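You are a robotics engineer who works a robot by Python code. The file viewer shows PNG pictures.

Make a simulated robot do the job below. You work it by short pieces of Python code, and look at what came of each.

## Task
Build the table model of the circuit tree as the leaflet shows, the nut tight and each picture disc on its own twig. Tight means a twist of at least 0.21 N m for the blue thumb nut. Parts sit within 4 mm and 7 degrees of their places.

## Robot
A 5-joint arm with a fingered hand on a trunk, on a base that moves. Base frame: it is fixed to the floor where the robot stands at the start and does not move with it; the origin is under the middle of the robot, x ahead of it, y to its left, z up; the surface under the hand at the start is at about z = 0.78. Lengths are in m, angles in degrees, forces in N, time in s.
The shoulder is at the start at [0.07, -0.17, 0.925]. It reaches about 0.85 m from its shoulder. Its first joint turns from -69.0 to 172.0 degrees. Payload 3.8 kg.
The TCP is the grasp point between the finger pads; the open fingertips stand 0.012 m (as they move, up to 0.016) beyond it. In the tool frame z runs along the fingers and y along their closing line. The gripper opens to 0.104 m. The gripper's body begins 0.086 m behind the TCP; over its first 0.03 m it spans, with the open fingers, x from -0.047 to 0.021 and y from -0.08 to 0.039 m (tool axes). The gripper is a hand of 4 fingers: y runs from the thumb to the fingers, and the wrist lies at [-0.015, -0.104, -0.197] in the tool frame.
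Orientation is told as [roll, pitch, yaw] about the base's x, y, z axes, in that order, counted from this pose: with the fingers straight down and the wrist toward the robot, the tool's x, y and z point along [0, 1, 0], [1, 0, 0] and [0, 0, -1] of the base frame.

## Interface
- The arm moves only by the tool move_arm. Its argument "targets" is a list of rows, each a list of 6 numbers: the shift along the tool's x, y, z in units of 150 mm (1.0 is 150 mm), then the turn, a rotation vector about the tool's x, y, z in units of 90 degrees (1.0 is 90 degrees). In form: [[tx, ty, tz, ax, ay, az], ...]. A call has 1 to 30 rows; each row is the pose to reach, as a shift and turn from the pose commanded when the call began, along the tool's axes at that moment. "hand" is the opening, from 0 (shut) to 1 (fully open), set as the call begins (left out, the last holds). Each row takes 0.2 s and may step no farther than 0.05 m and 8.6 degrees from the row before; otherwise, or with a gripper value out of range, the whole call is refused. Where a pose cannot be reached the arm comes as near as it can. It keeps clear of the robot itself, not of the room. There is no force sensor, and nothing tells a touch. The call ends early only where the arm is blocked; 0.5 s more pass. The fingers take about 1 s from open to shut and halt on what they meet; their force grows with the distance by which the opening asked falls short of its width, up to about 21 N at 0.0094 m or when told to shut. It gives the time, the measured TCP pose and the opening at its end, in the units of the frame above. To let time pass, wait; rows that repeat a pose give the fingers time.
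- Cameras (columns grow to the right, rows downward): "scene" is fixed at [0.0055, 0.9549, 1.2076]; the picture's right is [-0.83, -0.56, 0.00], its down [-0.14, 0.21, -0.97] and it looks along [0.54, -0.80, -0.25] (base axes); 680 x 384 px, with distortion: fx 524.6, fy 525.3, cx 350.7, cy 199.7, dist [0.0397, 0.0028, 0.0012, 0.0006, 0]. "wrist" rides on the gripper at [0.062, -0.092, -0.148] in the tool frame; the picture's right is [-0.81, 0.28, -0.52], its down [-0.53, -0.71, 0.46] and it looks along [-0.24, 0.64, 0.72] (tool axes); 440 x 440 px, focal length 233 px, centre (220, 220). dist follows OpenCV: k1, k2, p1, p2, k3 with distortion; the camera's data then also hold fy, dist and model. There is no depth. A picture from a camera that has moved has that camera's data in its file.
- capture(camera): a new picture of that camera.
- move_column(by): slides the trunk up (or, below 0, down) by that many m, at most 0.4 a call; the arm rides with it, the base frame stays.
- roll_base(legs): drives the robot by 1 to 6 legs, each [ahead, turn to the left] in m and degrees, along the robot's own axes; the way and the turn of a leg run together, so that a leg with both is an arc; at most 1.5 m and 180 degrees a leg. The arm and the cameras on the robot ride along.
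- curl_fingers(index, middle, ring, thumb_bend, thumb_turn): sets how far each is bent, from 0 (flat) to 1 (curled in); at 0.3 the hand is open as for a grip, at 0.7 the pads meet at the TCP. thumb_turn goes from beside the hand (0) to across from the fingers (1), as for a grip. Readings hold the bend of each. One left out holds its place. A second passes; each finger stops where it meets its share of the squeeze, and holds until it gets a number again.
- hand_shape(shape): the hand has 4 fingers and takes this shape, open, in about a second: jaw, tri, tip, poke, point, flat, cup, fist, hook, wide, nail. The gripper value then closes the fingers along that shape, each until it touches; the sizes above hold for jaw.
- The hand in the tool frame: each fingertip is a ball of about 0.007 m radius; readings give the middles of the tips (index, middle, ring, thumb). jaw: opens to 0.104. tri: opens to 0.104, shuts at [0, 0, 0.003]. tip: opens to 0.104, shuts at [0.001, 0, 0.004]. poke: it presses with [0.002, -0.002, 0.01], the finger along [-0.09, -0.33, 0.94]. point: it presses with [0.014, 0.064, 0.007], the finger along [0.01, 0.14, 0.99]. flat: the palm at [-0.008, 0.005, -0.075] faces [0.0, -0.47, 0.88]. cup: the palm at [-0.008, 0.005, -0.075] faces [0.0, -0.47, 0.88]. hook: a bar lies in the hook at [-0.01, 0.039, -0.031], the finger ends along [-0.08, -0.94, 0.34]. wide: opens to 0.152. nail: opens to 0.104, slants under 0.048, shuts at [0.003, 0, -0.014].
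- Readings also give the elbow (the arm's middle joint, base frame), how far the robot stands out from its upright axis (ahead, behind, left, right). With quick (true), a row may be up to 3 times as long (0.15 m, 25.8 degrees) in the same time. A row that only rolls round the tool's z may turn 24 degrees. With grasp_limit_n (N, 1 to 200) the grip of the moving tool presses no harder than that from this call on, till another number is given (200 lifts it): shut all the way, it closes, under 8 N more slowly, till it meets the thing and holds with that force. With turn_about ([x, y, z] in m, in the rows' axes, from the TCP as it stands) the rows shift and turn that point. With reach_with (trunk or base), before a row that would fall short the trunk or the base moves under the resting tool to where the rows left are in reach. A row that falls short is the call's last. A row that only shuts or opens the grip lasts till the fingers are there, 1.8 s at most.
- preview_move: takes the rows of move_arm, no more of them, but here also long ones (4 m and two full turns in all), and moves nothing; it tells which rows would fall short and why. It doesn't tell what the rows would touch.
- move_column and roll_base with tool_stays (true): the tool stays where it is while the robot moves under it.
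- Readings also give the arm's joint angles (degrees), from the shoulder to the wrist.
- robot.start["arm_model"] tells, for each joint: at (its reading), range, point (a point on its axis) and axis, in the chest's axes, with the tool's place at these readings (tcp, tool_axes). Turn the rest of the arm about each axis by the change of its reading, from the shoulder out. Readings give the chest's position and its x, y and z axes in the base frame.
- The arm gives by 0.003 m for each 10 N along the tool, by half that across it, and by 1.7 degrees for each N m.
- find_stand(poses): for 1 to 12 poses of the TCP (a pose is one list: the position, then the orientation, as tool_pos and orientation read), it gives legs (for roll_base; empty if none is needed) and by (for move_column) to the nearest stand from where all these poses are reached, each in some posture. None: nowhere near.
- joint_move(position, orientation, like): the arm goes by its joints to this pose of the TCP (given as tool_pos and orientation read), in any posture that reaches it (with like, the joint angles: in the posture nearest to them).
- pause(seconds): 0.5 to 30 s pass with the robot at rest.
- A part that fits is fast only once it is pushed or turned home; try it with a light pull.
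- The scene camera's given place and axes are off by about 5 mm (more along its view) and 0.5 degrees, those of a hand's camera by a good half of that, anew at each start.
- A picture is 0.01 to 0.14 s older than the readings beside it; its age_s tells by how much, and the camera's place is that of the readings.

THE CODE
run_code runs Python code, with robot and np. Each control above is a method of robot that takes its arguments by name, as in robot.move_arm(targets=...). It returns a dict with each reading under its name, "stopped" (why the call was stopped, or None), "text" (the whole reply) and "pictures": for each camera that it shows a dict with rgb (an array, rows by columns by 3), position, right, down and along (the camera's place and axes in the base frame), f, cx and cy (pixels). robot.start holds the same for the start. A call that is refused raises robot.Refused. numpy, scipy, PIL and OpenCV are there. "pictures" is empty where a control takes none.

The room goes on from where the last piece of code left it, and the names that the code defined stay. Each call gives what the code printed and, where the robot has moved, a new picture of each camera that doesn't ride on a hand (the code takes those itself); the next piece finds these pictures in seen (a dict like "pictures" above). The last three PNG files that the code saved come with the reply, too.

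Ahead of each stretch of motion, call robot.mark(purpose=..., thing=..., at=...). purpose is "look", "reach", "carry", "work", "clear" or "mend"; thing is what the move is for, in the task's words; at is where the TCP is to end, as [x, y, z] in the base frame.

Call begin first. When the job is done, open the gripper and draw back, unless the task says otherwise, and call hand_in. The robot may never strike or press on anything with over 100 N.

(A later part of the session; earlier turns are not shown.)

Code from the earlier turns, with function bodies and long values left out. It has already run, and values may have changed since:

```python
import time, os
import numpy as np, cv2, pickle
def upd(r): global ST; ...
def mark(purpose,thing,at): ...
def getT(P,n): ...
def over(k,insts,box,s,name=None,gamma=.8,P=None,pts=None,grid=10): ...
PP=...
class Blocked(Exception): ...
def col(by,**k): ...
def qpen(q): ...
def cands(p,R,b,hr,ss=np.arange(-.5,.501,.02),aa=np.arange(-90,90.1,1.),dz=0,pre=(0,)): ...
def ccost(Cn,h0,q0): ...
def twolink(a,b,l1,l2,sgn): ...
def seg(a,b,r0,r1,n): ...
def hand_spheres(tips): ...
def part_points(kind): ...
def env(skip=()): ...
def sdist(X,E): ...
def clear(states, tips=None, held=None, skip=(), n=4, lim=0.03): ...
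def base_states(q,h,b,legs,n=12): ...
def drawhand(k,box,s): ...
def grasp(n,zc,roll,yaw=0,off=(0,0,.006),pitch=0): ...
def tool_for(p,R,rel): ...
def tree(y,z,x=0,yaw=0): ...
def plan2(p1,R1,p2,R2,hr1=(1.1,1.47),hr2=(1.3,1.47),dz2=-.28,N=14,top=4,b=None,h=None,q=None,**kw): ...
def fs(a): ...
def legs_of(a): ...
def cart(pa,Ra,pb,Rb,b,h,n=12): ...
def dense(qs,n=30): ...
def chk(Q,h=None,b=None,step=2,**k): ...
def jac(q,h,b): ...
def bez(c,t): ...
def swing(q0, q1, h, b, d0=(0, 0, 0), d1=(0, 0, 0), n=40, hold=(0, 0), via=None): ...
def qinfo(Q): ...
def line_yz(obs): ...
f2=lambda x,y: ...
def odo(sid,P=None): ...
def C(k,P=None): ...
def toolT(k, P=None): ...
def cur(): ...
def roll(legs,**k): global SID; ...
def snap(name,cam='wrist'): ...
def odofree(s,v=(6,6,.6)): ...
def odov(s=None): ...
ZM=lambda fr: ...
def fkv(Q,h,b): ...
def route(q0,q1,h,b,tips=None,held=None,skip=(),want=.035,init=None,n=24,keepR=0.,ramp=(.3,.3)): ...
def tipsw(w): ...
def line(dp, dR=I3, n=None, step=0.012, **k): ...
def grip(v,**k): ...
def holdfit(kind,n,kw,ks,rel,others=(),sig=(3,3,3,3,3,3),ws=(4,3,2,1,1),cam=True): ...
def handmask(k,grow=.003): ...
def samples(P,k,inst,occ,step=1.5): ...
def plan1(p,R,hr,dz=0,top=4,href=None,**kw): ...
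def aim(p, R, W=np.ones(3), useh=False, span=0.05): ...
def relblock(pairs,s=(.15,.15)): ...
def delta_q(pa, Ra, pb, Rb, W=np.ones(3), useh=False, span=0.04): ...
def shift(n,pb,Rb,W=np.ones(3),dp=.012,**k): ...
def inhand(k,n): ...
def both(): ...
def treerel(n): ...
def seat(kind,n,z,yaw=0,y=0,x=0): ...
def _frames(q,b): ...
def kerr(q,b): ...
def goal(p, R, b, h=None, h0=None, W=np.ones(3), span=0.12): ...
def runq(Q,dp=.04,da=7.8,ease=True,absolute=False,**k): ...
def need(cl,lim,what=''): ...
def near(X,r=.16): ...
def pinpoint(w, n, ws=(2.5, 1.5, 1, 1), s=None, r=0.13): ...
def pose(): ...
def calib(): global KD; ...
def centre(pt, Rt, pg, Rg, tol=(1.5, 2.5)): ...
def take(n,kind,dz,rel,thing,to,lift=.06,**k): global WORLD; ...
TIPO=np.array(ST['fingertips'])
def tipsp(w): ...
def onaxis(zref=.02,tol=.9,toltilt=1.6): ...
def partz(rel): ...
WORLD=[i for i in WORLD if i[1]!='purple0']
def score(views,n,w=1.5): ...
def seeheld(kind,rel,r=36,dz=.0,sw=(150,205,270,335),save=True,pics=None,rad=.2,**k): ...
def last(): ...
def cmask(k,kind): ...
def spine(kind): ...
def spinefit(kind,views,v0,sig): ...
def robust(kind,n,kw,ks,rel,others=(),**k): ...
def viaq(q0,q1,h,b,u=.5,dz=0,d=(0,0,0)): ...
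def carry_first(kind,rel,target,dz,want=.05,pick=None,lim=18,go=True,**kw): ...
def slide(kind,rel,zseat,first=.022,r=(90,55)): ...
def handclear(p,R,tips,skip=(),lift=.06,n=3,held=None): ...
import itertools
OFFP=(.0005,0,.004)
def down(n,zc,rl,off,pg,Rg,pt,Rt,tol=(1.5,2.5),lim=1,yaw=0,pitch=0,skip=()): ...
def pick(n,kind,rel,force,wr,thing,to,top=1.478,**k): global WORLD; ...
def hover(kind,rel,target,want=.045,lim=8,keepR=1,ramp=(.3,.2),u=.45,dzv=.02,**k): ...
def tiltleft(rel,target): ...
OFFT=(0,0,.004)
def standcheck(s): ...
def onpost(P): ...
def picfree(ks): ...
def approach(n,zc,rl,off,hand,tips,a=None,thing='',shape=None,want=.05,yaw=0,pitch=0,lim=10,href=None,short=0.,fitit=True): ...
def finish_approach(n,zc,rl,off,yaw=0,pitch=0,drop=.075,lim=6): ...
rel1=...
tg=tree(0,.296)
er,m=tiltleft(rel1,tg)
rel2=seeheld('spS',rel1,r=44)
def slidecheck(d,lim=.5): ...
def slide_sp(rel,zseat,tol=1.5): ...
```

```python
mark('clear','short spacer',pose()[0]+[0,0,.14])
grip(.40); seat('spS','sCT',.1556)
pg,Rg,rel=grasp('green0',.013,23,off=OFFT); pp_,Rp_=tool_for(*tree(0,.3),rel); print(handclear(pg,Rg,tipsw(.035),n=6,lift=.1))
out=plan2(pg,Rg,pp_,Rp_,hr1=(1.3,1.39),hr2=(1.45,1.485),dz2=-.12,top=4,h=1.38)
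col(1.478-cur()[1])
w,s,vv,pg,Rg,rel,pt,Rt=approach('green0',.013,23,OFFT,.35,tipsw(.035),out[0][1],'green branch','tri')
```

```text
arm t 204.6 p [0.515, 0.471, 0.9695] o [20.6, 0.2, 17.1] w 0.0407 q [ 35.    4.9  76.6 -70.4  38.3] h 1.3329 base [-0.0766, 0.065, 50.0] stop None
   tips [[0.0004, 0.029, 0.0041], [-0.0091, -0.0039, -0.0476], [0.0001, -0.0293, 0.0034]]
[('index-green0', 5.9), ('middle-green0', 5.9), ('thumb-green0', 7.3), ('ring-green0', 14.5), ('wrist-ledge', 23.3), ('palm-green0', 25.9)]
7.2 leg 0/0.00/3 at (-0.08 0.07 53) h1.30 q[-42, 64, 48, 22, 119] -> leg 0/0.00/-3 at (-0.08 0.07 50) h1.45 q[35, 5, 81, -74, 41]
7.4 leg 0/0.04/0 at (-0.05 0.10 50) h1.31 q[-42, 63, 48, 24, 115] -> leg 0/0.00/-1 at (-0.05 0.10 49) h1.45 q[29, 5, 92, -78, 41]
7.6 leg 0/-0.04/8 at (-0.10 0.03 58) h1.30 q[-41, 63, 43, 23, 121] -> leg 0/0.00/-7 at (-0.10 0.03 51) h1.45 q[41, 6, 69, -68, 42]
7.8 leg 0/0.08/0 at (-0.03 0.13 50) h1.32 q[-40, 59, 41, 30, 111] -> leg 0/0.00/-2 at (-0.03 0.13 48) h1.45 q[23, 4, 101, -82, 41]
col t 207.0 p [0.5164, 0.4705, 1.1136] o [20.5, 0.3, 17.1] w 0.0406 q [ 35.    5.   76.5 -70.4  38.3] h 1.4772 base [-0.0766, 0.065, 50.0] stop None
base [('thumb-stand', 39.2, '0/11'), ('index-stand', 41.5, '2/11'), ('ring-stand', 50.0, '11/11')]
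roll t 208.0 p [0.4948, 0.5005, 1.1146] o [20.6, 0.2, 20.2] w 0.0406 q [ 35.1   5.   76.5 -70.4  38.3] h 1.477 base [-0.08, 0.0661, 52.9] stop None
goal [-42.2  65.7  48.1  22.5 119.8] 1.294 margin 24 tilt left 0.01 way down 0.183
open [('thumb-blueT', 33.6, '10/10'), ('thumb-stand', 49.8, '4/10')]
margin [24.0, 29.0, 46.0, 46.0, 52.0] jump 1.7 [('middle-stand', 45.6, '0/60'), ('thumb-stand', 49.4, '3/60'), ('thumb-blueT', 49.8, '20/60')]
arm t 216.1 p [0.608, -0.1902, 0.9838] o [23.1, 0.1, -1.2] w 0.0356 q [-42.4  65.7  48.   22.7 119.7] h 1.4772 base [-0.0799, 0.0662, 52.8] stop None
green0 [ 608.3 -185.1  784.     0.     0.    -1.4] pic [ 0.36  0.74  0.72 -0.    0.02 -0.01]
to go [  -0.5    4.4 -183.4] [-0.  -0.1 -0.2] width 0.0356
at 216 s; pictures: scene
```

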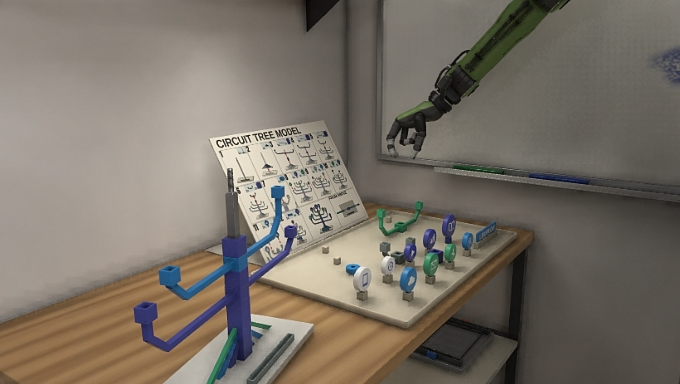

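```python
slidecheck(.155,10); col(-.155)
w,s=both(); vv=pinpoint(w,'green0'); pg,Rg,rel=grasp('green0',.013,23,off=OFFT); pt,Rt=toolT(w)
w,s,vv,rel,e=down('green0',.013,23,OFFT,pg,Rg,pt,Rt,tol=(1.1,2.6))
if abs(e[1])<1.3 and abs(e[2])<1.5 and abs(e[0])<3.5:
    rel1=pick('green0','green',rel,8,(.014,.026),'green branch',tool_for(*tree(0,.18),rel)[0],top=1.475,r=(60,45),dz=.02,sw=(0,160,300,360))
```

```text
[('middle-green0', 16.0), ('thumb-green0', 19.9), ('index-green0', 22.2)]
arm []
col t 218.4 p [0.6085, -0.1915, 0.8296] o [22.8, 0.1, -1.3] w 0.0356 q [-42.2  65.6  47.9  22.6 119.6] h 1.3222 base [-0.0799, 0.0662, 52.8] stop None
green0 [ 608.1 -185.4  784.     0.     0.    -1.3] pic [-0.22 -0.29  0.07 -0.05 -0.05  0.02]
off along x 4.3, along closing 0.8, down 28.6 [-0.  -0.1 -0.1]
arm t 218.8 p [0.6083, -0.186, 0.8287] o [22.9, 0.2, -1.2] w 0.0356 q [-42.4  65.8  48.8  21.9 119.9] h 1.3222 base [-0.0799, 0.0662, 52.8] stop None
  now [ -0.5  -0.7 -28.1] [0.1 0.4 0.2]
green0 [ 607.8 -185.3  784.     0.     0.    -1.4] pic [ 0.2  -0.16  0.12 -0.08 -0.06  0.03]
 [('thumb-green0', 6.1), ('middle-green0', 7.2), ('index-green0', 7.2), ('ring-green0', 14.8)]
col t 219.8 p [0.6087, -0.1858, 0.8014] o [22.9, 0.1, -1.2] w 0.0356 q [-42.4  65.8  48.9  21.7 119.9] h 1.2944 base [-0.0799, 0.0662, 52.8] stop None
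green0 [ 608.4 -184.9  783.9    0.     0.    -1.3] pic [ 0.26  0.02 -0.81 -0.06 -0.04  0.03]
left [-0.9 -0.3 -0.6]
arm t 221.3 p [0.6087, -0.1856, 0.8011] o [22.9, 0.1, -1.2] w 0.0194 q [-42.4  65.7  48.9  21.7 119.8] h 1.2945 base [-0.0799, 0.0662, 52.8] stop None
   tips [[0.0082, 0.0177, 0.004], [-0.0096, 0.0164, 0.0038], [-0.0005, -0.0172, 0.0028]]
col t 223.9 p [0.6094, -0.1858, 0.9815] o [23.0, 0.3, -1.1] w 0.0192 q [-42.4  65.7  48.9  21.9 119.8] h 1.4746 base [-0.0799, 0.0662, 52.8] stop None
   tips 0.0192 [[0.0095, 0.0172, 0.0043], [-0.0096, 0.0164, 0.0038], [0.0001, -0.0179, 0.0036]]
held [ 607.2 -186.4  964.4    0.3    0.3   -0.9] score 0.74 tries 2 sd [0.1, 0.1, 0.2, 0.2, 0.1, 0.1] change in hand [-0.  -0.3  0.8] [-0.4  0.1  0.3]
   in all [ 0.4 -0.  -0.5] [0.2 0.3 0.5]
at 224 s; pictures: scene, b.png, a.png
```

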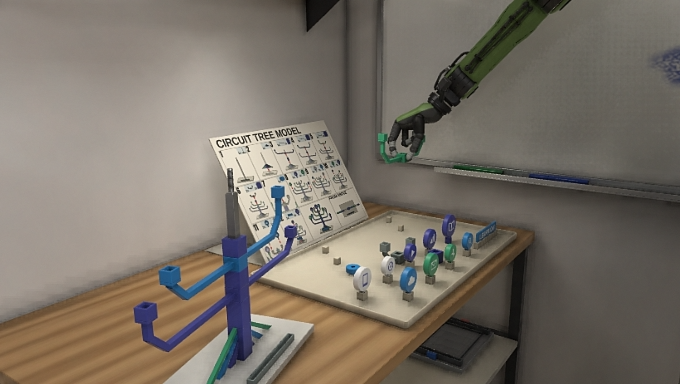

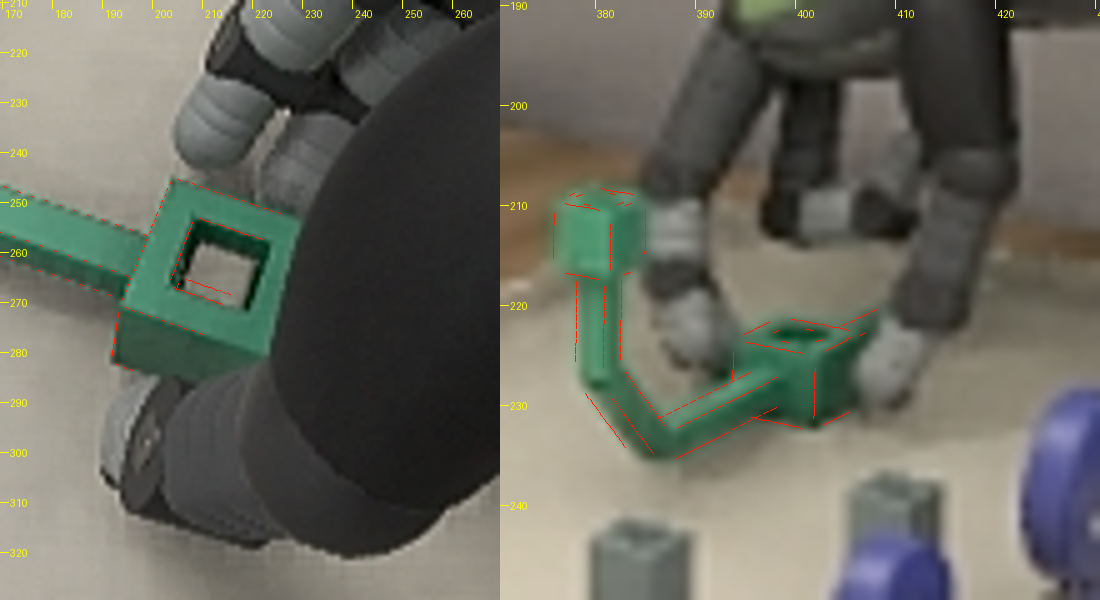

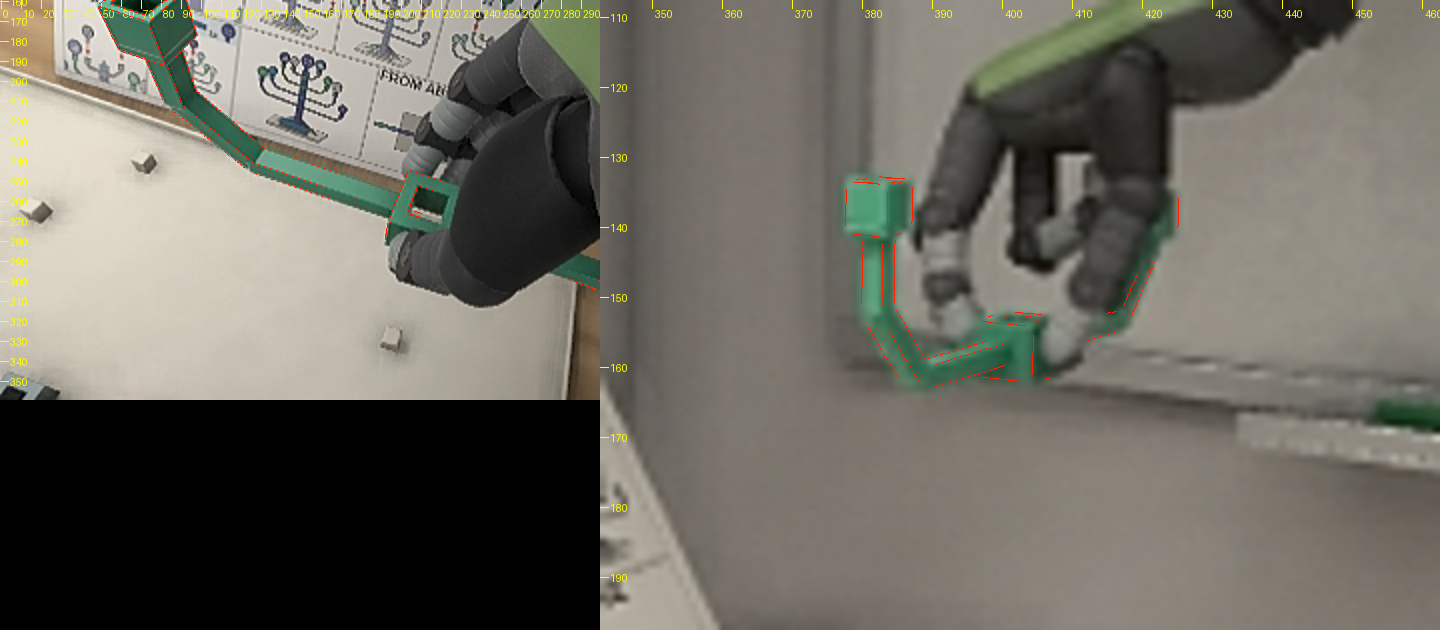

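```python
tg=tree(0,.297); er,m=tiltleft(rel1,tg)
if er>1.0: Q,a=carry_first('green',rel1,tg,-.12,pick=0,lim=15)
else: hover('green',rel1,tg,lim=12,keepR=2)
rel2=seeheld('green',rel1,r=(80,60),dz=.0,sw=(0,160,300,360))
```

```text
from here: [ 32.   8.  80. -70.  44.] margin 31 tilt left 0.94
goal [ 31.9   8.5  79.9 -69.7  44.4] margin 31 tilt left 0.92
margin [25.0, 31.0, 48.0, 45.0, 53.0] jump 2.0 [('held-stand', 21.1, '59/60'), ('middle-stand', 27.4, '59/60'), ('thumb-stand', 29.3, '59/60'), ('index-stand', 34.4, '59/60')]
arm t 228.4 p [0.5157, 0.4712, 1.1109] o [22.3, -0.7, 14.1] w 0.0188 q [ 31.8   8.5  80.4 -69.8  44.4] h 1.4747 base [-0.0799, 0.0662, 52.8] stop None
held [ 514.8  471.  1092.7   -2.2    0.6   12.7] score 0.66 tries 2 sd [0.1, 0.1, 0.1, 0.1, 0.1, 0.1] change in hand [-0.8 -0.4 -0.3] [-0.7  1.2 -1.2]
   in all [-0.9 -0.5 -0.3] [-1.6  1.2 -1.7]
   on tree [ -0.11  -1.58 298.99  -2.19   0.63  -2.36]
at 228 s; pictures: scene, a.png
```

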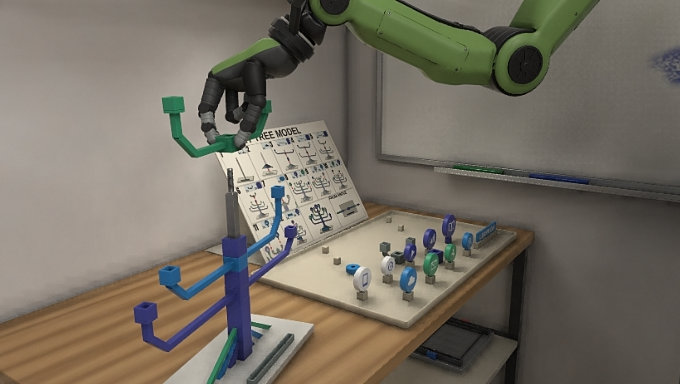

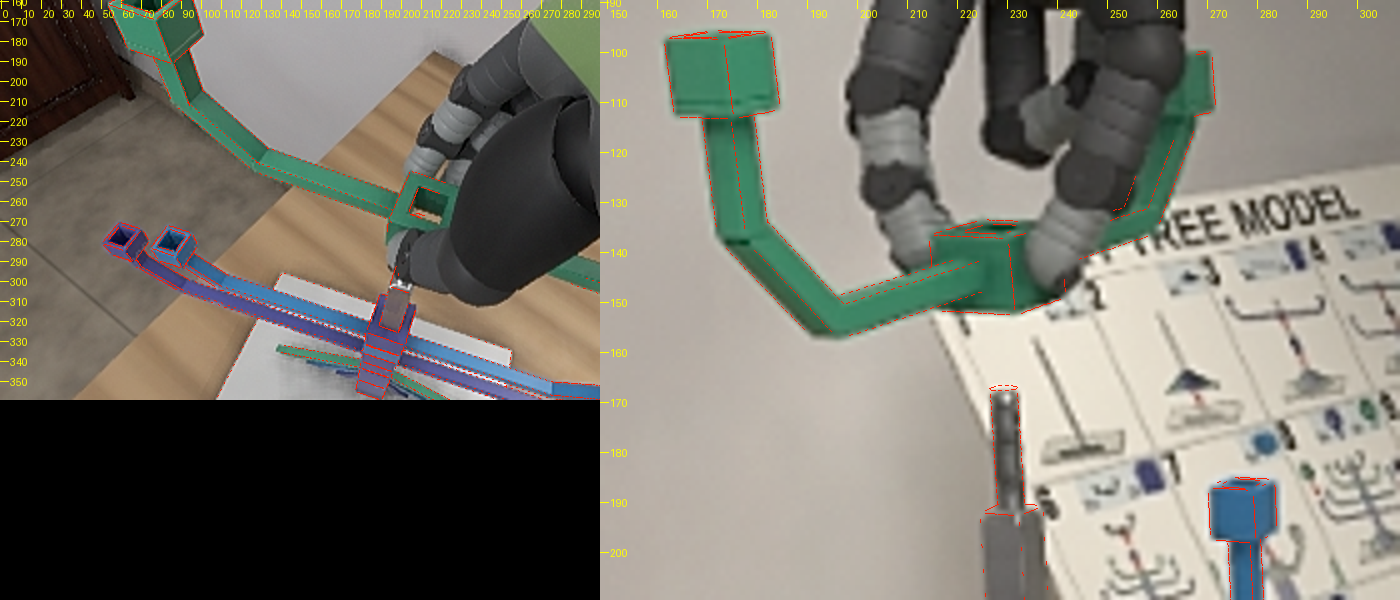

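```python
pa,Ra=getT(PP,'held'); pb,Rb=tree(0,treerel('held')[2]/1000); q1,h,m,er=delta_q(pa,Ra,pb,Rb); print(q1.round(1),er.round(2))
q,h,b=cur()
for dth in(1,2,3,4,5):
    print(dth,goal(*tool_for(pb,Rb,rel2),b+[0,0,dth],h)[3].round(2))
```

```text
[ 30.7   8.5  81.4 -67.7  44. ] [-1.07 -1.42 -1.65]
1 2.9
2 3.34
3 3.79
4 4.24
5 4.7
at 228 s; pictures: none, as the robot has not moved
```

```python
onaxis(.008)
col(.247-partz(rel2))
rel3=seeheld('green',rel2,r=(40,30),dz=.0,sw=(170,225,250,310)); tr=treerel('held'); os.replace('a.png','b.png')
def slide(kind,rel,zseat,first=.022,r=(90,55)):
    z0=treerel('held')[2]/1000; col(-first); rel2=seeheld(kind,rel,r=(40,30),sw=(170,225,250,310)); tr=treerel('held')
    if abs(tr[2]/1000-(z0-first))>.003 or np.abs(tr[3:]).max()>3.2: raise Blocked('the part does not follow')
    d=tr[2]/1000-zseat; slidecheck(d,0)
    col(-d); return seeheld(kind,rel2,r=r,sw=(0,160,300,360))
if np.hypot(tr[0],tr[1])<1.4 and np.abs(tr[3:]).max()<2.4: rel4=slide('green',rel3,.1808)
```

```text
shift [-0.3  1.2  0. ] [ 2.3 -0.1  2.3] left [-1.08 -1.43 -1.67] margin 31
arm t 229.1 p [0.5156, 0.4723, 1.1092] o [23.0, -2.1, 14.6] w 0.0188 q [ 30.9   8.4  81.1 -68.1  44. ] h 1.4747 base [-0.0799, 0.0662, 52.8] stop None
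col t 230.3 p [0.5143, 0.4729, 1.0582] o [23.0, -2.2, 14.7] w 0.0188 q [ 31.    8.4  81.1 -68.2  44. ] h 1.4217 base [-0.0799, 0.0662, 52.8] stop None
held [ 514.7  472.9 1041.3   -1.5   -1.    14.3] score 0.66 tries 2 sd [0.1, 0.1, 0.1, 0.1, 0.1, 0.1] change in hand [-0.3  0.1  0. ] [-0.4 -0.3  0.9]
   in all [-0.3  0.1 -0.1] [-0.1 -0.3  1. ]
   on tree [  0.19   0.24 247.52  -1.53  -1.03  -0.82]
col t 231.3 p [0.515, 0.4717, 1.0352] o [22.9, -2.2, 14.7] w 0.0186 q [ 31.    8.4  81.1 -68.2  44. ] h 1.4009 base [-0.0799, 0.0662, 52.8] stop None
held [ 514.3  472.9 1019.1   -0.8   -1.1   15.1] score 0.64 tries 1 sd [0.1, 0.1, 0.1, 0.1, 0.1, 0.1] change in hand [-0.1  0.3  0.4] [ 0.5 -0.1  0.7]
   in all [-0.1  0.3  0.3] [ 0.8 -0.1  0.8]
   on tree [ -0.16   0.34 225.37  -0.8   -1.15  -0.03]
 [('index-stand', 3.4), ('middle-stand', 3.6), ('thumb-stand', 3.7), ('middle-sCT', 4.7), ('thumb-sCT', 8.1)]
arm []
col t 232.4 p [0.5149, 0.473, 0.9911] o [22.9, -2.2, 14.7] w 0.0186 q [ 31.1   8.4  81.2 -68.4  44. ] h 1.356 base [-0.0799, 0.0662, 52.8] stop None
held [514.5 471.9 974.6  -0.6  -1.1  15. ] score 0.55 tries 4 sd [0.1, 0.1, 0.2, 0.1, 0.1, 0.1] change in hand [-0.1 -0.3 -0.5] [-0.6  0.1 -0.3]
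   in all [-0.1 -0.4 -0.8] [ 0.   0.  -0.1]
   on tree [ -0.2   -0.63 180.81  -0.56  -1.11  -0.08]
at 232 s; pictures: scene, b.png, a.png
```

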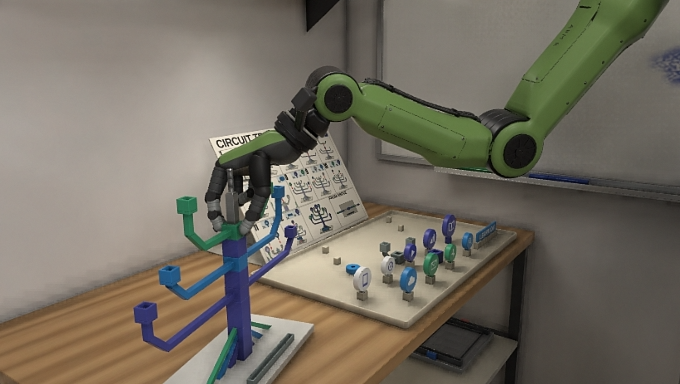

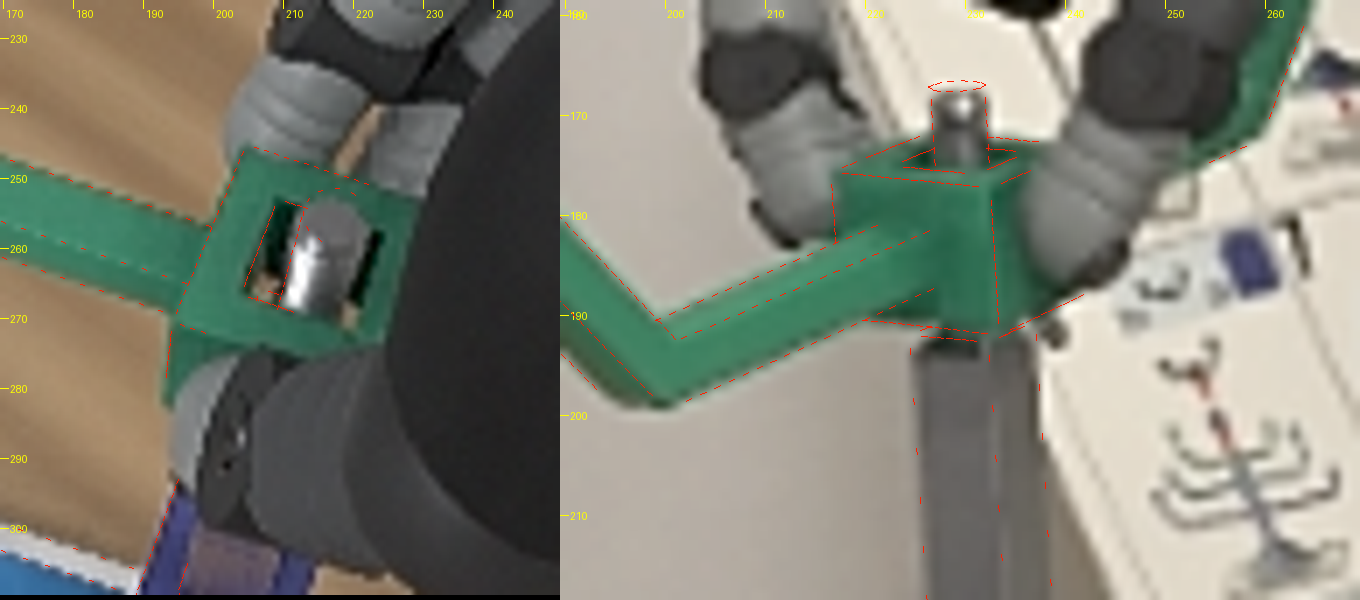

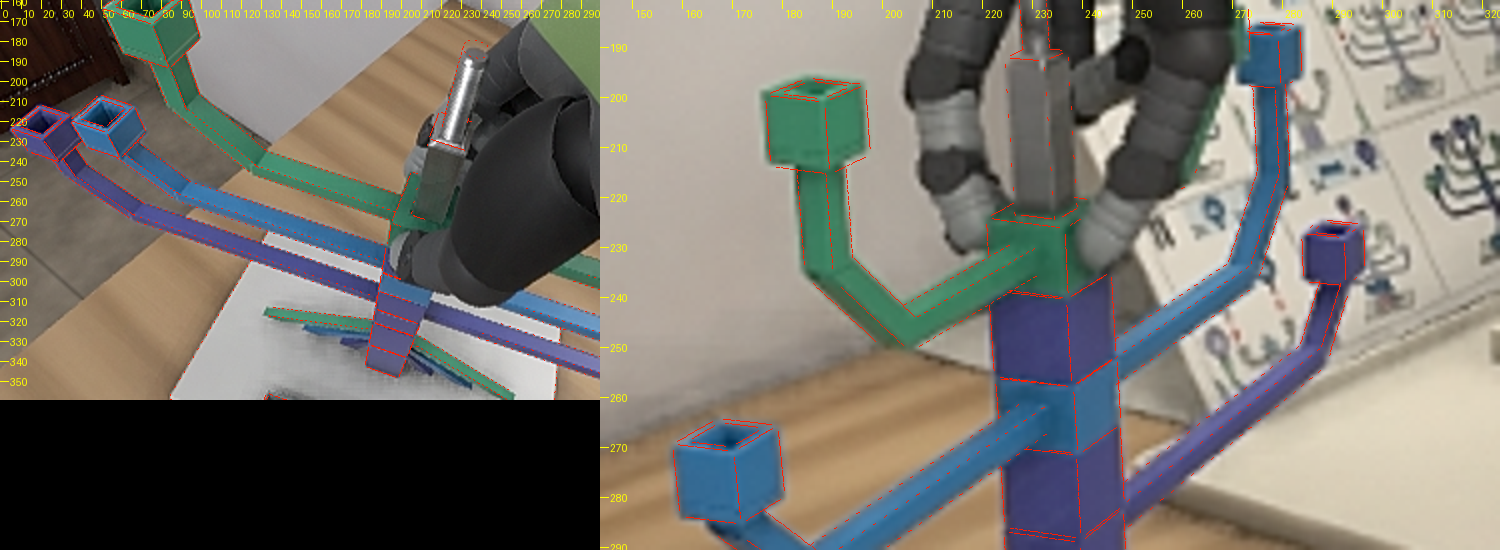

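```python
mark('clear','green branch',pose()[0]+[0,0,.12])
grip(.42); seat('green','greenT',.1805)
TIPO[1]=[-.0085,-.003,-.052]
print('sB')
for y0 in(90,-90):
  for rl in(8,12,16):
    res=[]
    for dy,pi in itertools.product((-8,-4,0,4,8),(-8,-4,0,4,8)):
        pg,Rg,rel=grasp('sB',.0165,rl,yaw=y0+dy,pitch=pi,off=OFFP); c=handclear(pg,Rg,tipsp(.035),skip=('sB',),n=2,lift=.04); res.append((min(c[0][1],8)-.15*abs(dy)-.15*abs(pi),dy,pi,c))
    res.sort(key=lambda t:-t[0]); _,dy,pi,c=res[0]; pg,Rg,rel=grasp('sB',.0165,rl,yaw=y0+dy,pitch=pi,off=OFFP)
    print(y0,rl,dy,pi,c,handclear(*tool_for(*tree(0,.2005,yaw=-y0),rel),tipsp(.021),n=3))
print('gray'); W_=WORLD; WORLD=[i for i in WORLD if i[1]!='sB']
for y0 in(0,180):
  for rl in(-25,-15,0,15,25):
    for pi in(-20,-10,0,10,20):
        pg,Rg,rel=grasp('gray0',.0125,rl,yaw=y0,pitch=pi,off=OFFP); c=handclear(pg,Rg,tipsp(.032),n=8,lift=.05); c=[x for x in c if x[0] not in('index-gray0','thumb-gray0')][:2]
        if c[0][1]>1.5:
            C1=cands(pg,Rg,cur()[2],(1.0,1.42),pre=(0,-60,-30,30,60),ss=np.arange(-.5,.51,.04),aa=np.arange(-90,91,2.)); p2,R2=tool_for(*tree(0,.295,yaw=180),rel); C2=cands(p2,R2,cur()[2],(.8,1.48),pre=(0,-60,-30,30,60),ss=np.arange(-.6,.61,.04),aa=np.arange(-90,91,2.),dz=-.07)
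            print(y0,rl,pi,c,*[(round(float(ccost(X,1.4,cur()[0]).min()),1),) if len(X) else None for X in(C1,C2)],handclear(*tool_for(*tree(0,.2255,yaw=180),rel),tipsp(.021),n=2))
WORLD=W_
```

```text
arm t 233.7 p [0.5147, 0.4728, 0.9917] o [22.9, -2.2, 14.7] w 0.0426 q [ 31.    8.4  81.1 -68.3  44. ] h 1.3561 base [-0.0799, 0.0662, 52.9] stop None
   tips [[0.0081, 0.0293, 0.0037], [-0.0089, 0.0291, 0.0041], [-0.0009, -0.0302, 0.0025]]
sB
90 8 4 0 [('ring-chart0', 8.4), ('index-play0', 8.5)] [('index-stand', 4.8), ('middle-stand', 5.6), ('thumb-stand', 5.8)]
90 12 4 0 [('index-play0', 6.2), ('ring-chart0', 6.7)] [('index-stand', 4.8), ('thumb-stand', 5.8), ('middle-stand', 8.9)]
90 16 4 0 [('index-play0', 3.9), ('thumb-chart0', 5.0)] [('index-stand', 4.8), ('thumb-stand', 5.7), ('index-greenT', 10.9)]
-90 8 8 8 [('ring-person0', 6.0), ('index-h_chart', 15.4)] [('index-stand', 4.4), ('thumb-stand', 5.3), ('middle-stand', 6.8)]
-90 12 8 8 [('ring-person0', 4.2), ('index-h_chart', 15.4)] [('index-stand', 4.4), ('thumb-stand', 5.3), ('index-greenT', 8.4)]
-90 16 8 8 [('ring-person0', 2.5), ('middle-person0', 12.7)] [('index-stand', 4.5), ('thumb-stand', 5.3), ('index-greenT', 8.4)]
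gray
at 234 s; pictures: scene
```

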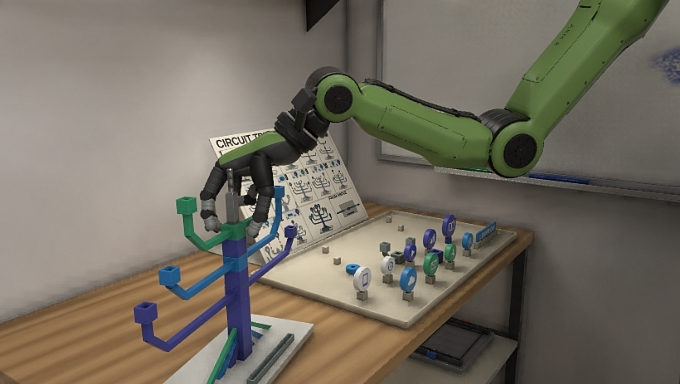

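```python
PP['sB.rz']+=90
for rl in(10,13):
    pg,Rg,rel=grasp('sB',.0165,rl,yaw=4,off=OFFP); pp_,Rp_=tool_for(*tree(0,.292),rel)
    out=plan2(pg,Rg,pp_,Rp_,hr1=(1.3,1.41),hr2=(1.40,1.485),dz2=-.1,top=4,h=1.39,N=20)
    if rl==10: out10=out
```

```text
10.0 leg 0/-0.06/38 at (-0.10 0.01 91) h1.39 q[-54, 44, 37, 55, 58] -> leg 0/0.00/-26 at (-0.10 0.01 65) h1.40 q[43, 20, 75, -84, 40]
10.7 leg 0/-0.02/36 at (-0.09 0.05 89) h1.38 q[-55, 43, 37, 58, 55] -> leg 0/0.00/-27 at (-0.09 0.05 62) h1.43 q[36, 18, 81, -83, 40]
10.8 leg 0/-0.06/29 at (-0.10 0.01 82) h1.37 q[-58, 53, 53, 46, 60] -> leg 0/0.00/-17 at (-0.10 0.01 65) h1.42 q[42, 20, 73, -81, 40]
10.9 leg 0/-0.08/19 at (-0.12 -0.00 72) h1.33 q[-59, 67, 67, 38, 65] -> leg 0/0.00/-6 at (-0.12 -0.00 66) h1.42 q[45, 21, 66, -77, 40]
11.0 leg 0/-0.06/38 at (-0.10 0.01 91) h1.37 q[-56, 45, 37, 59, 61] -> leg 0/0.00/-29 at (-0.10 0.01 62) h1.40 q[44, 16, 74, -81, 40]
11.5 leg 0/-0.08/20 at (-0.12 -0.00 73) h1.32 q[-60, 67, 64, 42, 67] -> leg 0/0.00/-11 at (-0.12 -0.00 62) h1.40 q[48, 16, 65, -77, 39]
11.5 leg 0/-0.06/29 at (-0.10 0.01 82) h1.36 q[-59, 55, 52, 50, 63] -> leg 0/0.00/-21 at (-0.10 0.01 61) h1.40 q[45, 15, 72, -81, 39]
11.6 leg 0/-0.02/36 at (-0.09 0.05 89) h1.37 q[-57, 44, 37, 61, 58] -> leg 0/0.00/-31 at (-0.09 0.05 58) h1.40 q[40, 14, 82, -85, 38]
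at 234 s; pictures: none, as the robot has not moved
```

```python
col(1.478-cur()[1])
w,s,vv,pg,Rg,rel,pt,Rt=approach('sB',.0165,10,OFFP,.34,tipsp(.035),out10[0][1],'short spacer','tip',yaw=4)
over(w,vv,(100,200,320,420),4,'a.png')
```

```text
col t 235.6 p [0.5143, 0.4726, 1.1133] o [23.0, -2.1, 14.7] w 0.0425 q [ 30.9   8.4  80.9 -68.   44. ] h 1.4786 base [-0.0799, 0.0662, 52.8] stop None
base [('middle-stand', 37.8, '0/11'), ('thumb-stand', 38.9, '0/11'), ('index-stand', 44.3, '0/11'), ('ring-stand', 47.1, '1/11')]
roll t 238.4 p [0.1232, 0.6951, 1.1119] o [23.0, -2.4, 52.4] w 0.0425 q [ 30.8   8.4  81.3 -68.   43.9] h 1.4771 base [-0.0992, 0.0112, 90.4] stop None
goal [-54.1  44.3  37.7  55.4  57.9] 1.385 margin 12 tilt left 0.02 way down 0.092
open []
margin [12.0, 32.0, 36.0, 50.0, 111.0] jump 2.8 [('thumb-chart0', 48.0, '59/60'), ('thumb-cloud0', 49.9, '47/60')]
arm t 244.7 p [0.4443, -0.0373, 0.8954] o [10.3, -0.1, 81.1] w 0.0378 q [-54.3  44.4  38.2  55.2  57.8] h 1.4771 base [-0.0992, 0.0112, 90.4] stop None
sB [443.5 -36.1 783.9   0.    0.   77.3] pic [ 0.05  0.3  -0.79  0.02 -0.04 -0.03]
to go [  0.3   1.6 -92. ] [-0.1 -0.2  0.4] width 0.0378
at 245 s; pictures: scene, a.png
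```

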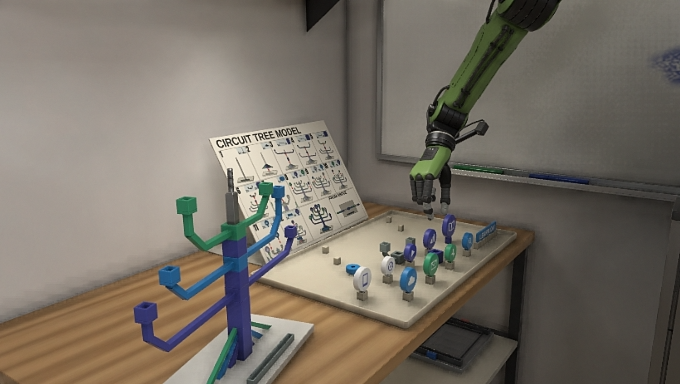

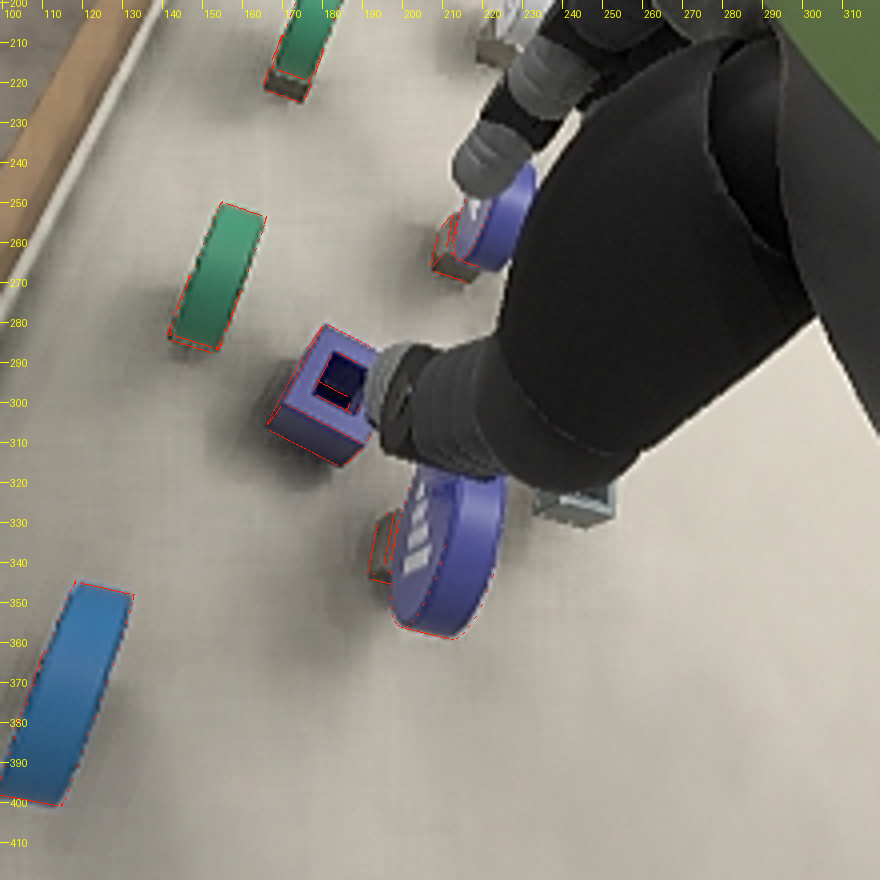

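```python
w,s,vv,rel,e=down('sB',.0165,10,OFFP,pg,Rg,pt,Rt,yaw=4)
if np.abs(e).max()<3:
    rel1=pick('sB','spS',rel,6,(.017,.026),'short spacer',tool_for(*tree(0,.2),rel)[0],dz=.01)
    Q,a=carry_first('spS',rel1,tree(0,.30),-.1,pick=0,lim=12)
    rel2=seeheld('spS',rel1,r=44)
```

```text
off along x 0.1, along closing 1.6, down 92.0 [-0.1 -0.2  0.4]
 [('index-sB', 4.6), ('ring-chart0', 6.1), ('index-play0', 7.9), ('thumb-sB', 8.2)]
col t 246.3 p [0.4442, -0.037, 0.8042] o [10.3, 0.1, 81.3] w 0.0378 q [-54.6  44.6  38.6  55.1  57.9] h 1.3852 base [-0.0992, 0.0112, 90.4] stop None
sB [443.3 -36.  783.9   0.    0.   77. ] pic [ 0.12  0.4   0.9   0.12 -0.05 -0.13]
left [-0.2  0.5 -0. ]
arm t 247.7 p [0.444, -0.0373, 0.8041] o [10.3, 0.1, 81.3] w 0.0234 q [-54.7  44.6  38.8  55.   57.9] h 1.3852 base [-0.0992, 0.0112, 90.4] stop None
   tips [[-0.0003, 0.0165, 0.0039], [-0.0095, -0.0036, -0.0495], [0.0004, -0.0184, 0.0031]]
col t 249.5 p [0.4446, -0.0386, 0.8972] o [10.4, 0.0, 81.1] w 0.0244 q [-54.4  44.4  38.5  55.2  57.8] h 1.4776 base [-0.0992, 0.0112, 90.4] stop None
   tips 0.0244 [[0.0005, 0.0175, 0.0039], [-0.0088, -0.0029, -0.0551], [0.0002, -0.0182, 0.0023]]
held [441.9 -39.5 877.1   0.3   1.8  78.5] score 0.75 tries 1 sd [0.1, 0.3, 0.3, 0.4, 0.6, 0.5] change in hand [-0.1 -2.2 -0.5] [0.2 1.8 1.8]
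4.0 leg 0/0.00/-22 at (-0.10 0.01 69) h1.48 q[34, 24, 72, -73, 47]
4.4 leg 0/0.04/-25 at (-0.09 0.05 65) h1.48 q[31, 22, 79, -76, 45]
4.8 leg 0/0.07/-28 at (-0.08 0.08 62) h1.49 q[27, 20, 86, -78, 44]
5.2 leg 0/0.11/-31 at (-0.07 0.11 59) h1.49 q[24, 19, 92, -80, 43]
5.6 leg 0/0.14/-34 at (-0.06 0.14 56) h1.49 q[21, 17, 98, -82, 41]
5.9 leg 0/0.18/-37 at (-0.05 0.17 53) h1.48 q[18, 16, 105, -86, 39]
6.3 leg 0/0.21/-40 at (-0.03 0.21 51) h1.48 q[14, 14, 110, -87, 38]
goal [ 34.7  23.7  72.4 -73.9  46.6] 0.01 [(np.float64(3.885780586188048e-16), np.float64(-21.5))]
[[ -53.   55.   55.   41.   66.  461.  108.  916.]
 [ -46.   57.   68.   21.   72.  445.  223.  914.]
 [ -32.   51.   76.   -4.   74.  431.  334.  915.]
 [ -12.   40.   79.  -31.   69.  403.  448.  934.]
 [  11.   30.   78.  -56.   59.  346.  568.  994.]
 [  35.   24.   72.  -74.   47.  304.  667. 1114.]]
margin [11.0, 47.0, 38.0, 41.0, 98.0] jump 2.7 [('held-chart0', 46.6, '0/60'), ('held-play0', 49.4, '1/60'), ('held-person0', 50.9, '0/60'), ('palm-greenT', 51.0, '32/60')]
base [('held-stand', 24.0, '18/19'), ('thumb-stand', 35.9, '19/19'), ('index-stand', 36.6, '19/19'), ('held-greenT', 43.2, '14/19')]
arm t 254.3 p [0.3069, 0.6648, 1.1128] o [9.9, -1.9, 39.1] w 0.023 q [ 35.   23.8  71.5 -73.4  46.3] h 1.4776 base [-0.0992, 0.0112, 90.4] stop None
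roll t 256.0 p [0.5202, 0.4696, 1.1127] o [9.8, -1.7, 17.4] w 0.023 q [ 35.   23.7  71.5 -73.3  46.4] h 1.4787 base [-0.0984, 0.0108, 68.9] stop None
held [ 520.2  469.2 1091.7   -0.3   -0.9   16.2] score 0.73 tries 1 sd [0.3, 0.1, 0.2, 0.4, 0.9, 0.5] change in hand [-0.5  0.2  0.6] [-0.2 -1.1  1.4]
   on tree [  4.6   -4.76 297.96  -0.33  -0.87   1.06]
at 256 s; pictures: scene, b.png, a.png
```

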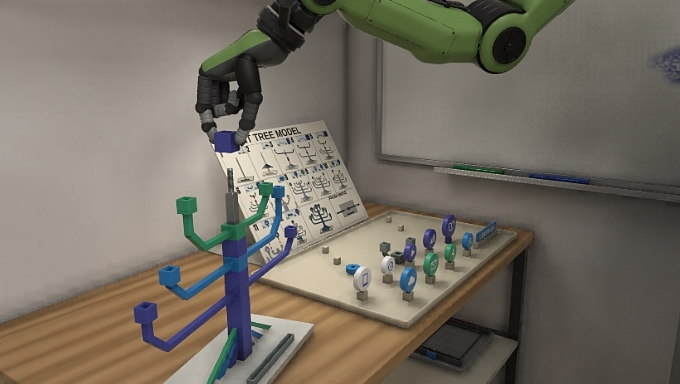

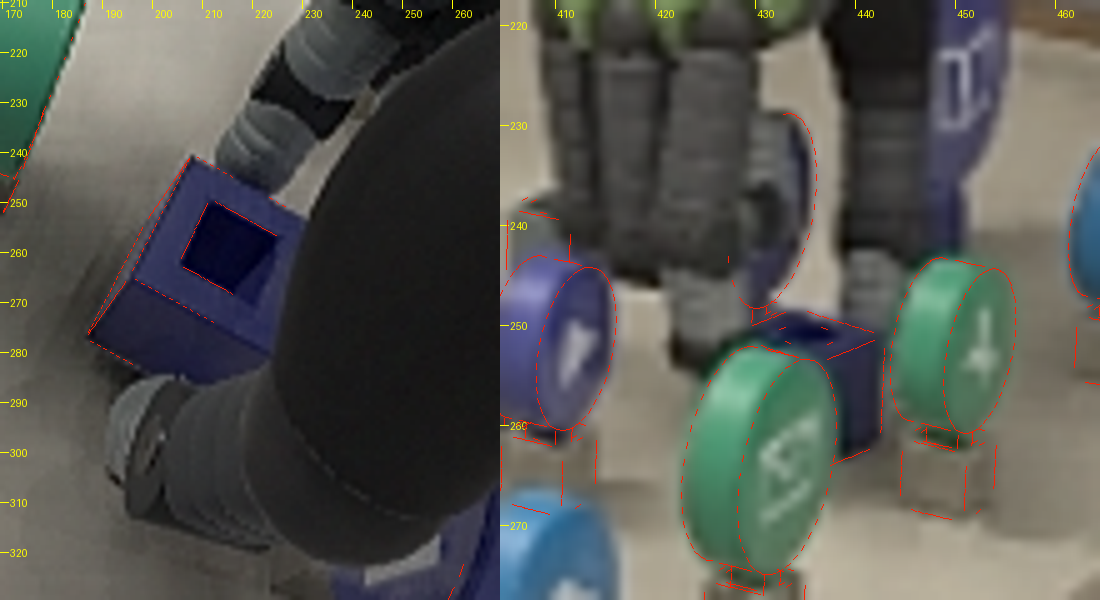

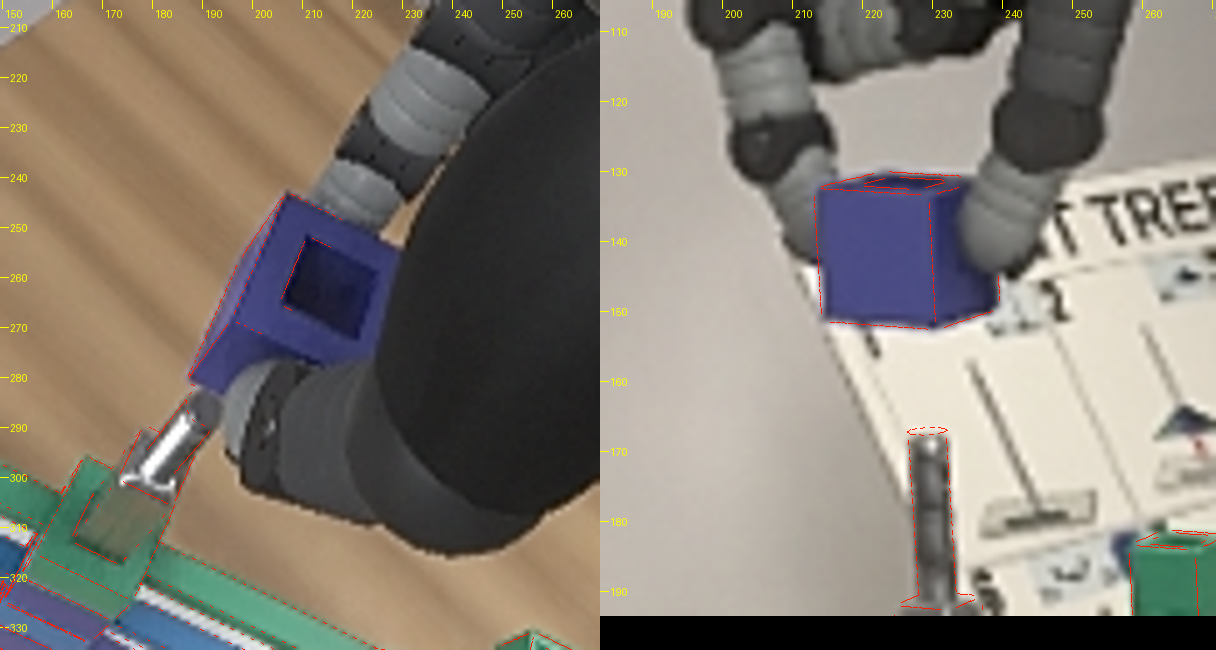

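```python
onaxis(.008); rel2=seeheld('spS',rel2,r=44)
rel3=slide_sp(rel2,.2008)
```

```text
shift [-5.6  3.4 -0. ] [ 0.1  0.9 -1.1] left [0.18 0.28 0.22] margin 41
arm t 256.7 p [0.5152, 0.4708, 1.1115] o [10.3, -0.8, 16.7] w 0.023 q [ 35.4  23.2  71.3 -74.1  47.3] h 1.4787 base [-0.0984, 0.0108, 68.9] stop None
held [ 514.9  472.4 1091.5    0.1   -0.4   15.5] score 0.73 tries 1 sd [0.3, 0.1, 0.2, 0.4, 0.6, 0.5] change in hand [-0.   0.3  0.1] [-0.1 -0.5  0.1]
   on tree [  0.32  -0.29 297.71   0.13  -0.39   0.43]
 [('index-stand', 5.2), ('thumb-stand', 5.4), ('middle-stand', 6.8), ('thumb-greenT', 11.6), ('index-greenT', 11.8)]
arm []
col t 258.4 p [0.5162, 0.471, 1.0167] o [10.3, -0.9, 16.7] w 0.0238 q [ 35.5  23.2  71.3 -74.2  47.3] h 1.3823 base [-0.0984, 0.0108, 68.9] stop None
held [515.3 472.2 996.7  -0.3  -0.9  14.9] score 0.64 tries 1 sd [0.3, 0.1, 0.2, 0.4, 0.8, 0.6] change in hand [-0.1  0.3  0. ] [-0.5 -0.5 -0.6]
   on tree [  0.66  -0.61 202.94  -0.31  -0.93  -0.16]
at 258 s; pictures: scene, a.png
```

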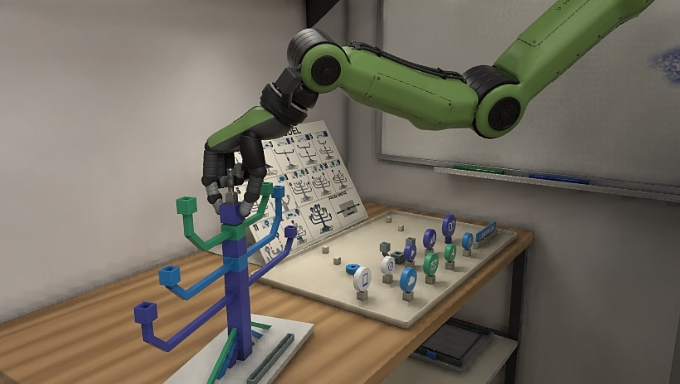

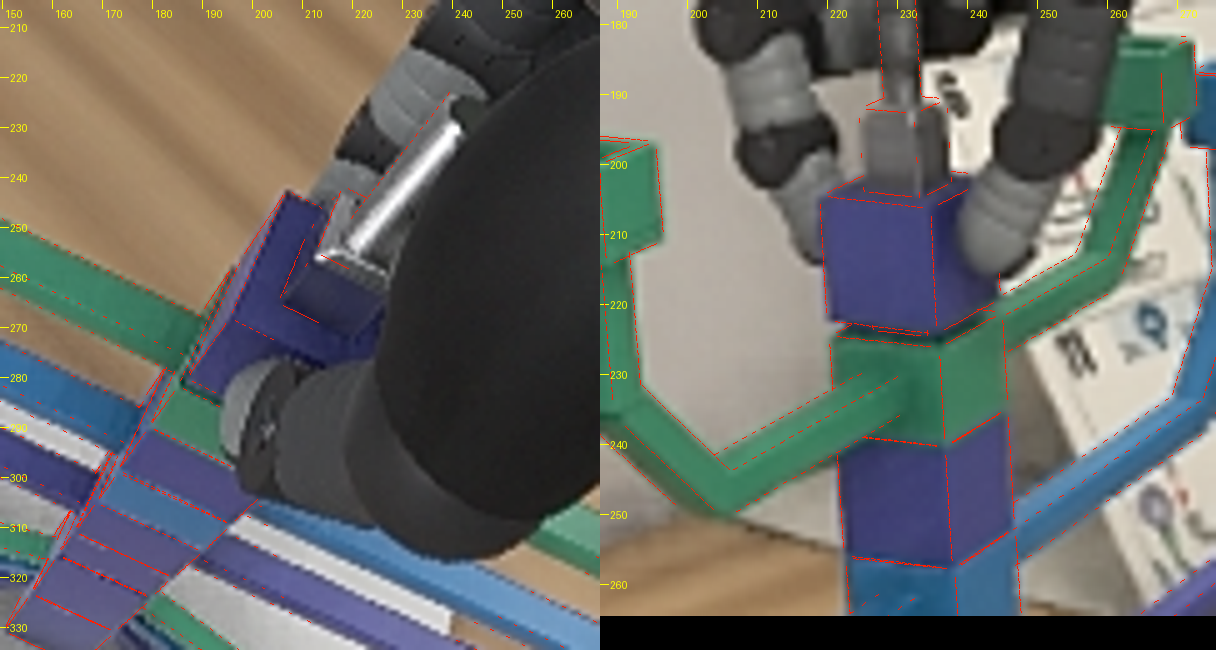

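```python
import inspect, glob, os
print(os.getcwd()); 
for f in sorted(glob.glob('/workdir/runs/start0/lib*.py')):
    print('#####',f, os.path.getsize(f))
print(cur())
print(WORLD)
```

```text
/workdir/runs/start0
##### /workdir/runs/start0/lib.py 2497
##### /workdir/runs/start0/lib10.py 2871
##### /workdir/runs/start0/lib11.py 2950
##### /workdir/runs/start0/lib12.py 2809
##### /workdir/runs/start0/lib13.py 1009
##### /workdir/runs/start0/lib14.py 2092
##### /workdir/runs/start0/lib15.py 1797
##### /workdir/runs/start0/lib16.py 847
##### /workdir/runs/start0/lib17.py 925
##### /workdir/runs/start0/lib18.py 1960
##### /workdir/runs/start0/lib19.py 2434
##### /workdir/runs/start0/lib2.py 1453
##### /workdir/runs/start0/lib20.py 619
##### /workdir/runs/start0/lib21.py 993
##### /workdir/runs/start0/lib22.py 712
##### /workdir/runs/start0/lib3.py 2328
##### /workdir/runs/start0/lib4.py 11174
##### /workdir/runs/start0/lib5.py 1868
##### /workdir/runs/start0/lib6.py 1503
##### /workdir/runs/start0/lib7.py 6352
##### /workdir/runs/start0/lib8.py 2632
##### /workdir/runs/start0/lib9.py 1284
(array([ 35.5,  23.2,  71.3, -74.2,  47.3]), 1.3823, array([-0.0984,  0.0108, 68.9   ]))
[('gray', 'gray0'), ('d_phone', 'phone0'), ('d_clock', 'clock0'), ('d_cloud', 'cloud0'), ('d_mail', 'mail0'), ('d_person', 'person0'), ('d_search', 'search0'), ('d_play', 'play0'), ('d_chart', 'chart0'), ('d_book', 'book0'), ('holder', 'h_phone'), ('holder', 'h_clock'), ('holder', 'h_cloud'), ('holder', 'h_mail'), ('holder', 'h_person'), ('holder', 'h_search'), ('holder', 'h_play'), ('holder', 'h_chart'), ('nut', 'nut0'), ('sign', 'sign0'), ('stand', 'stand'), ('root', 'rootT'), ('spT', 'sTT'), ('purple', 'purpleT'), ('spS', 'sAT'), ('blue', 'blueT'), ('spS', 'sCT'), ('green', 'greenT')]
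at 258 s; pictures: none, as the robot has not moved
```

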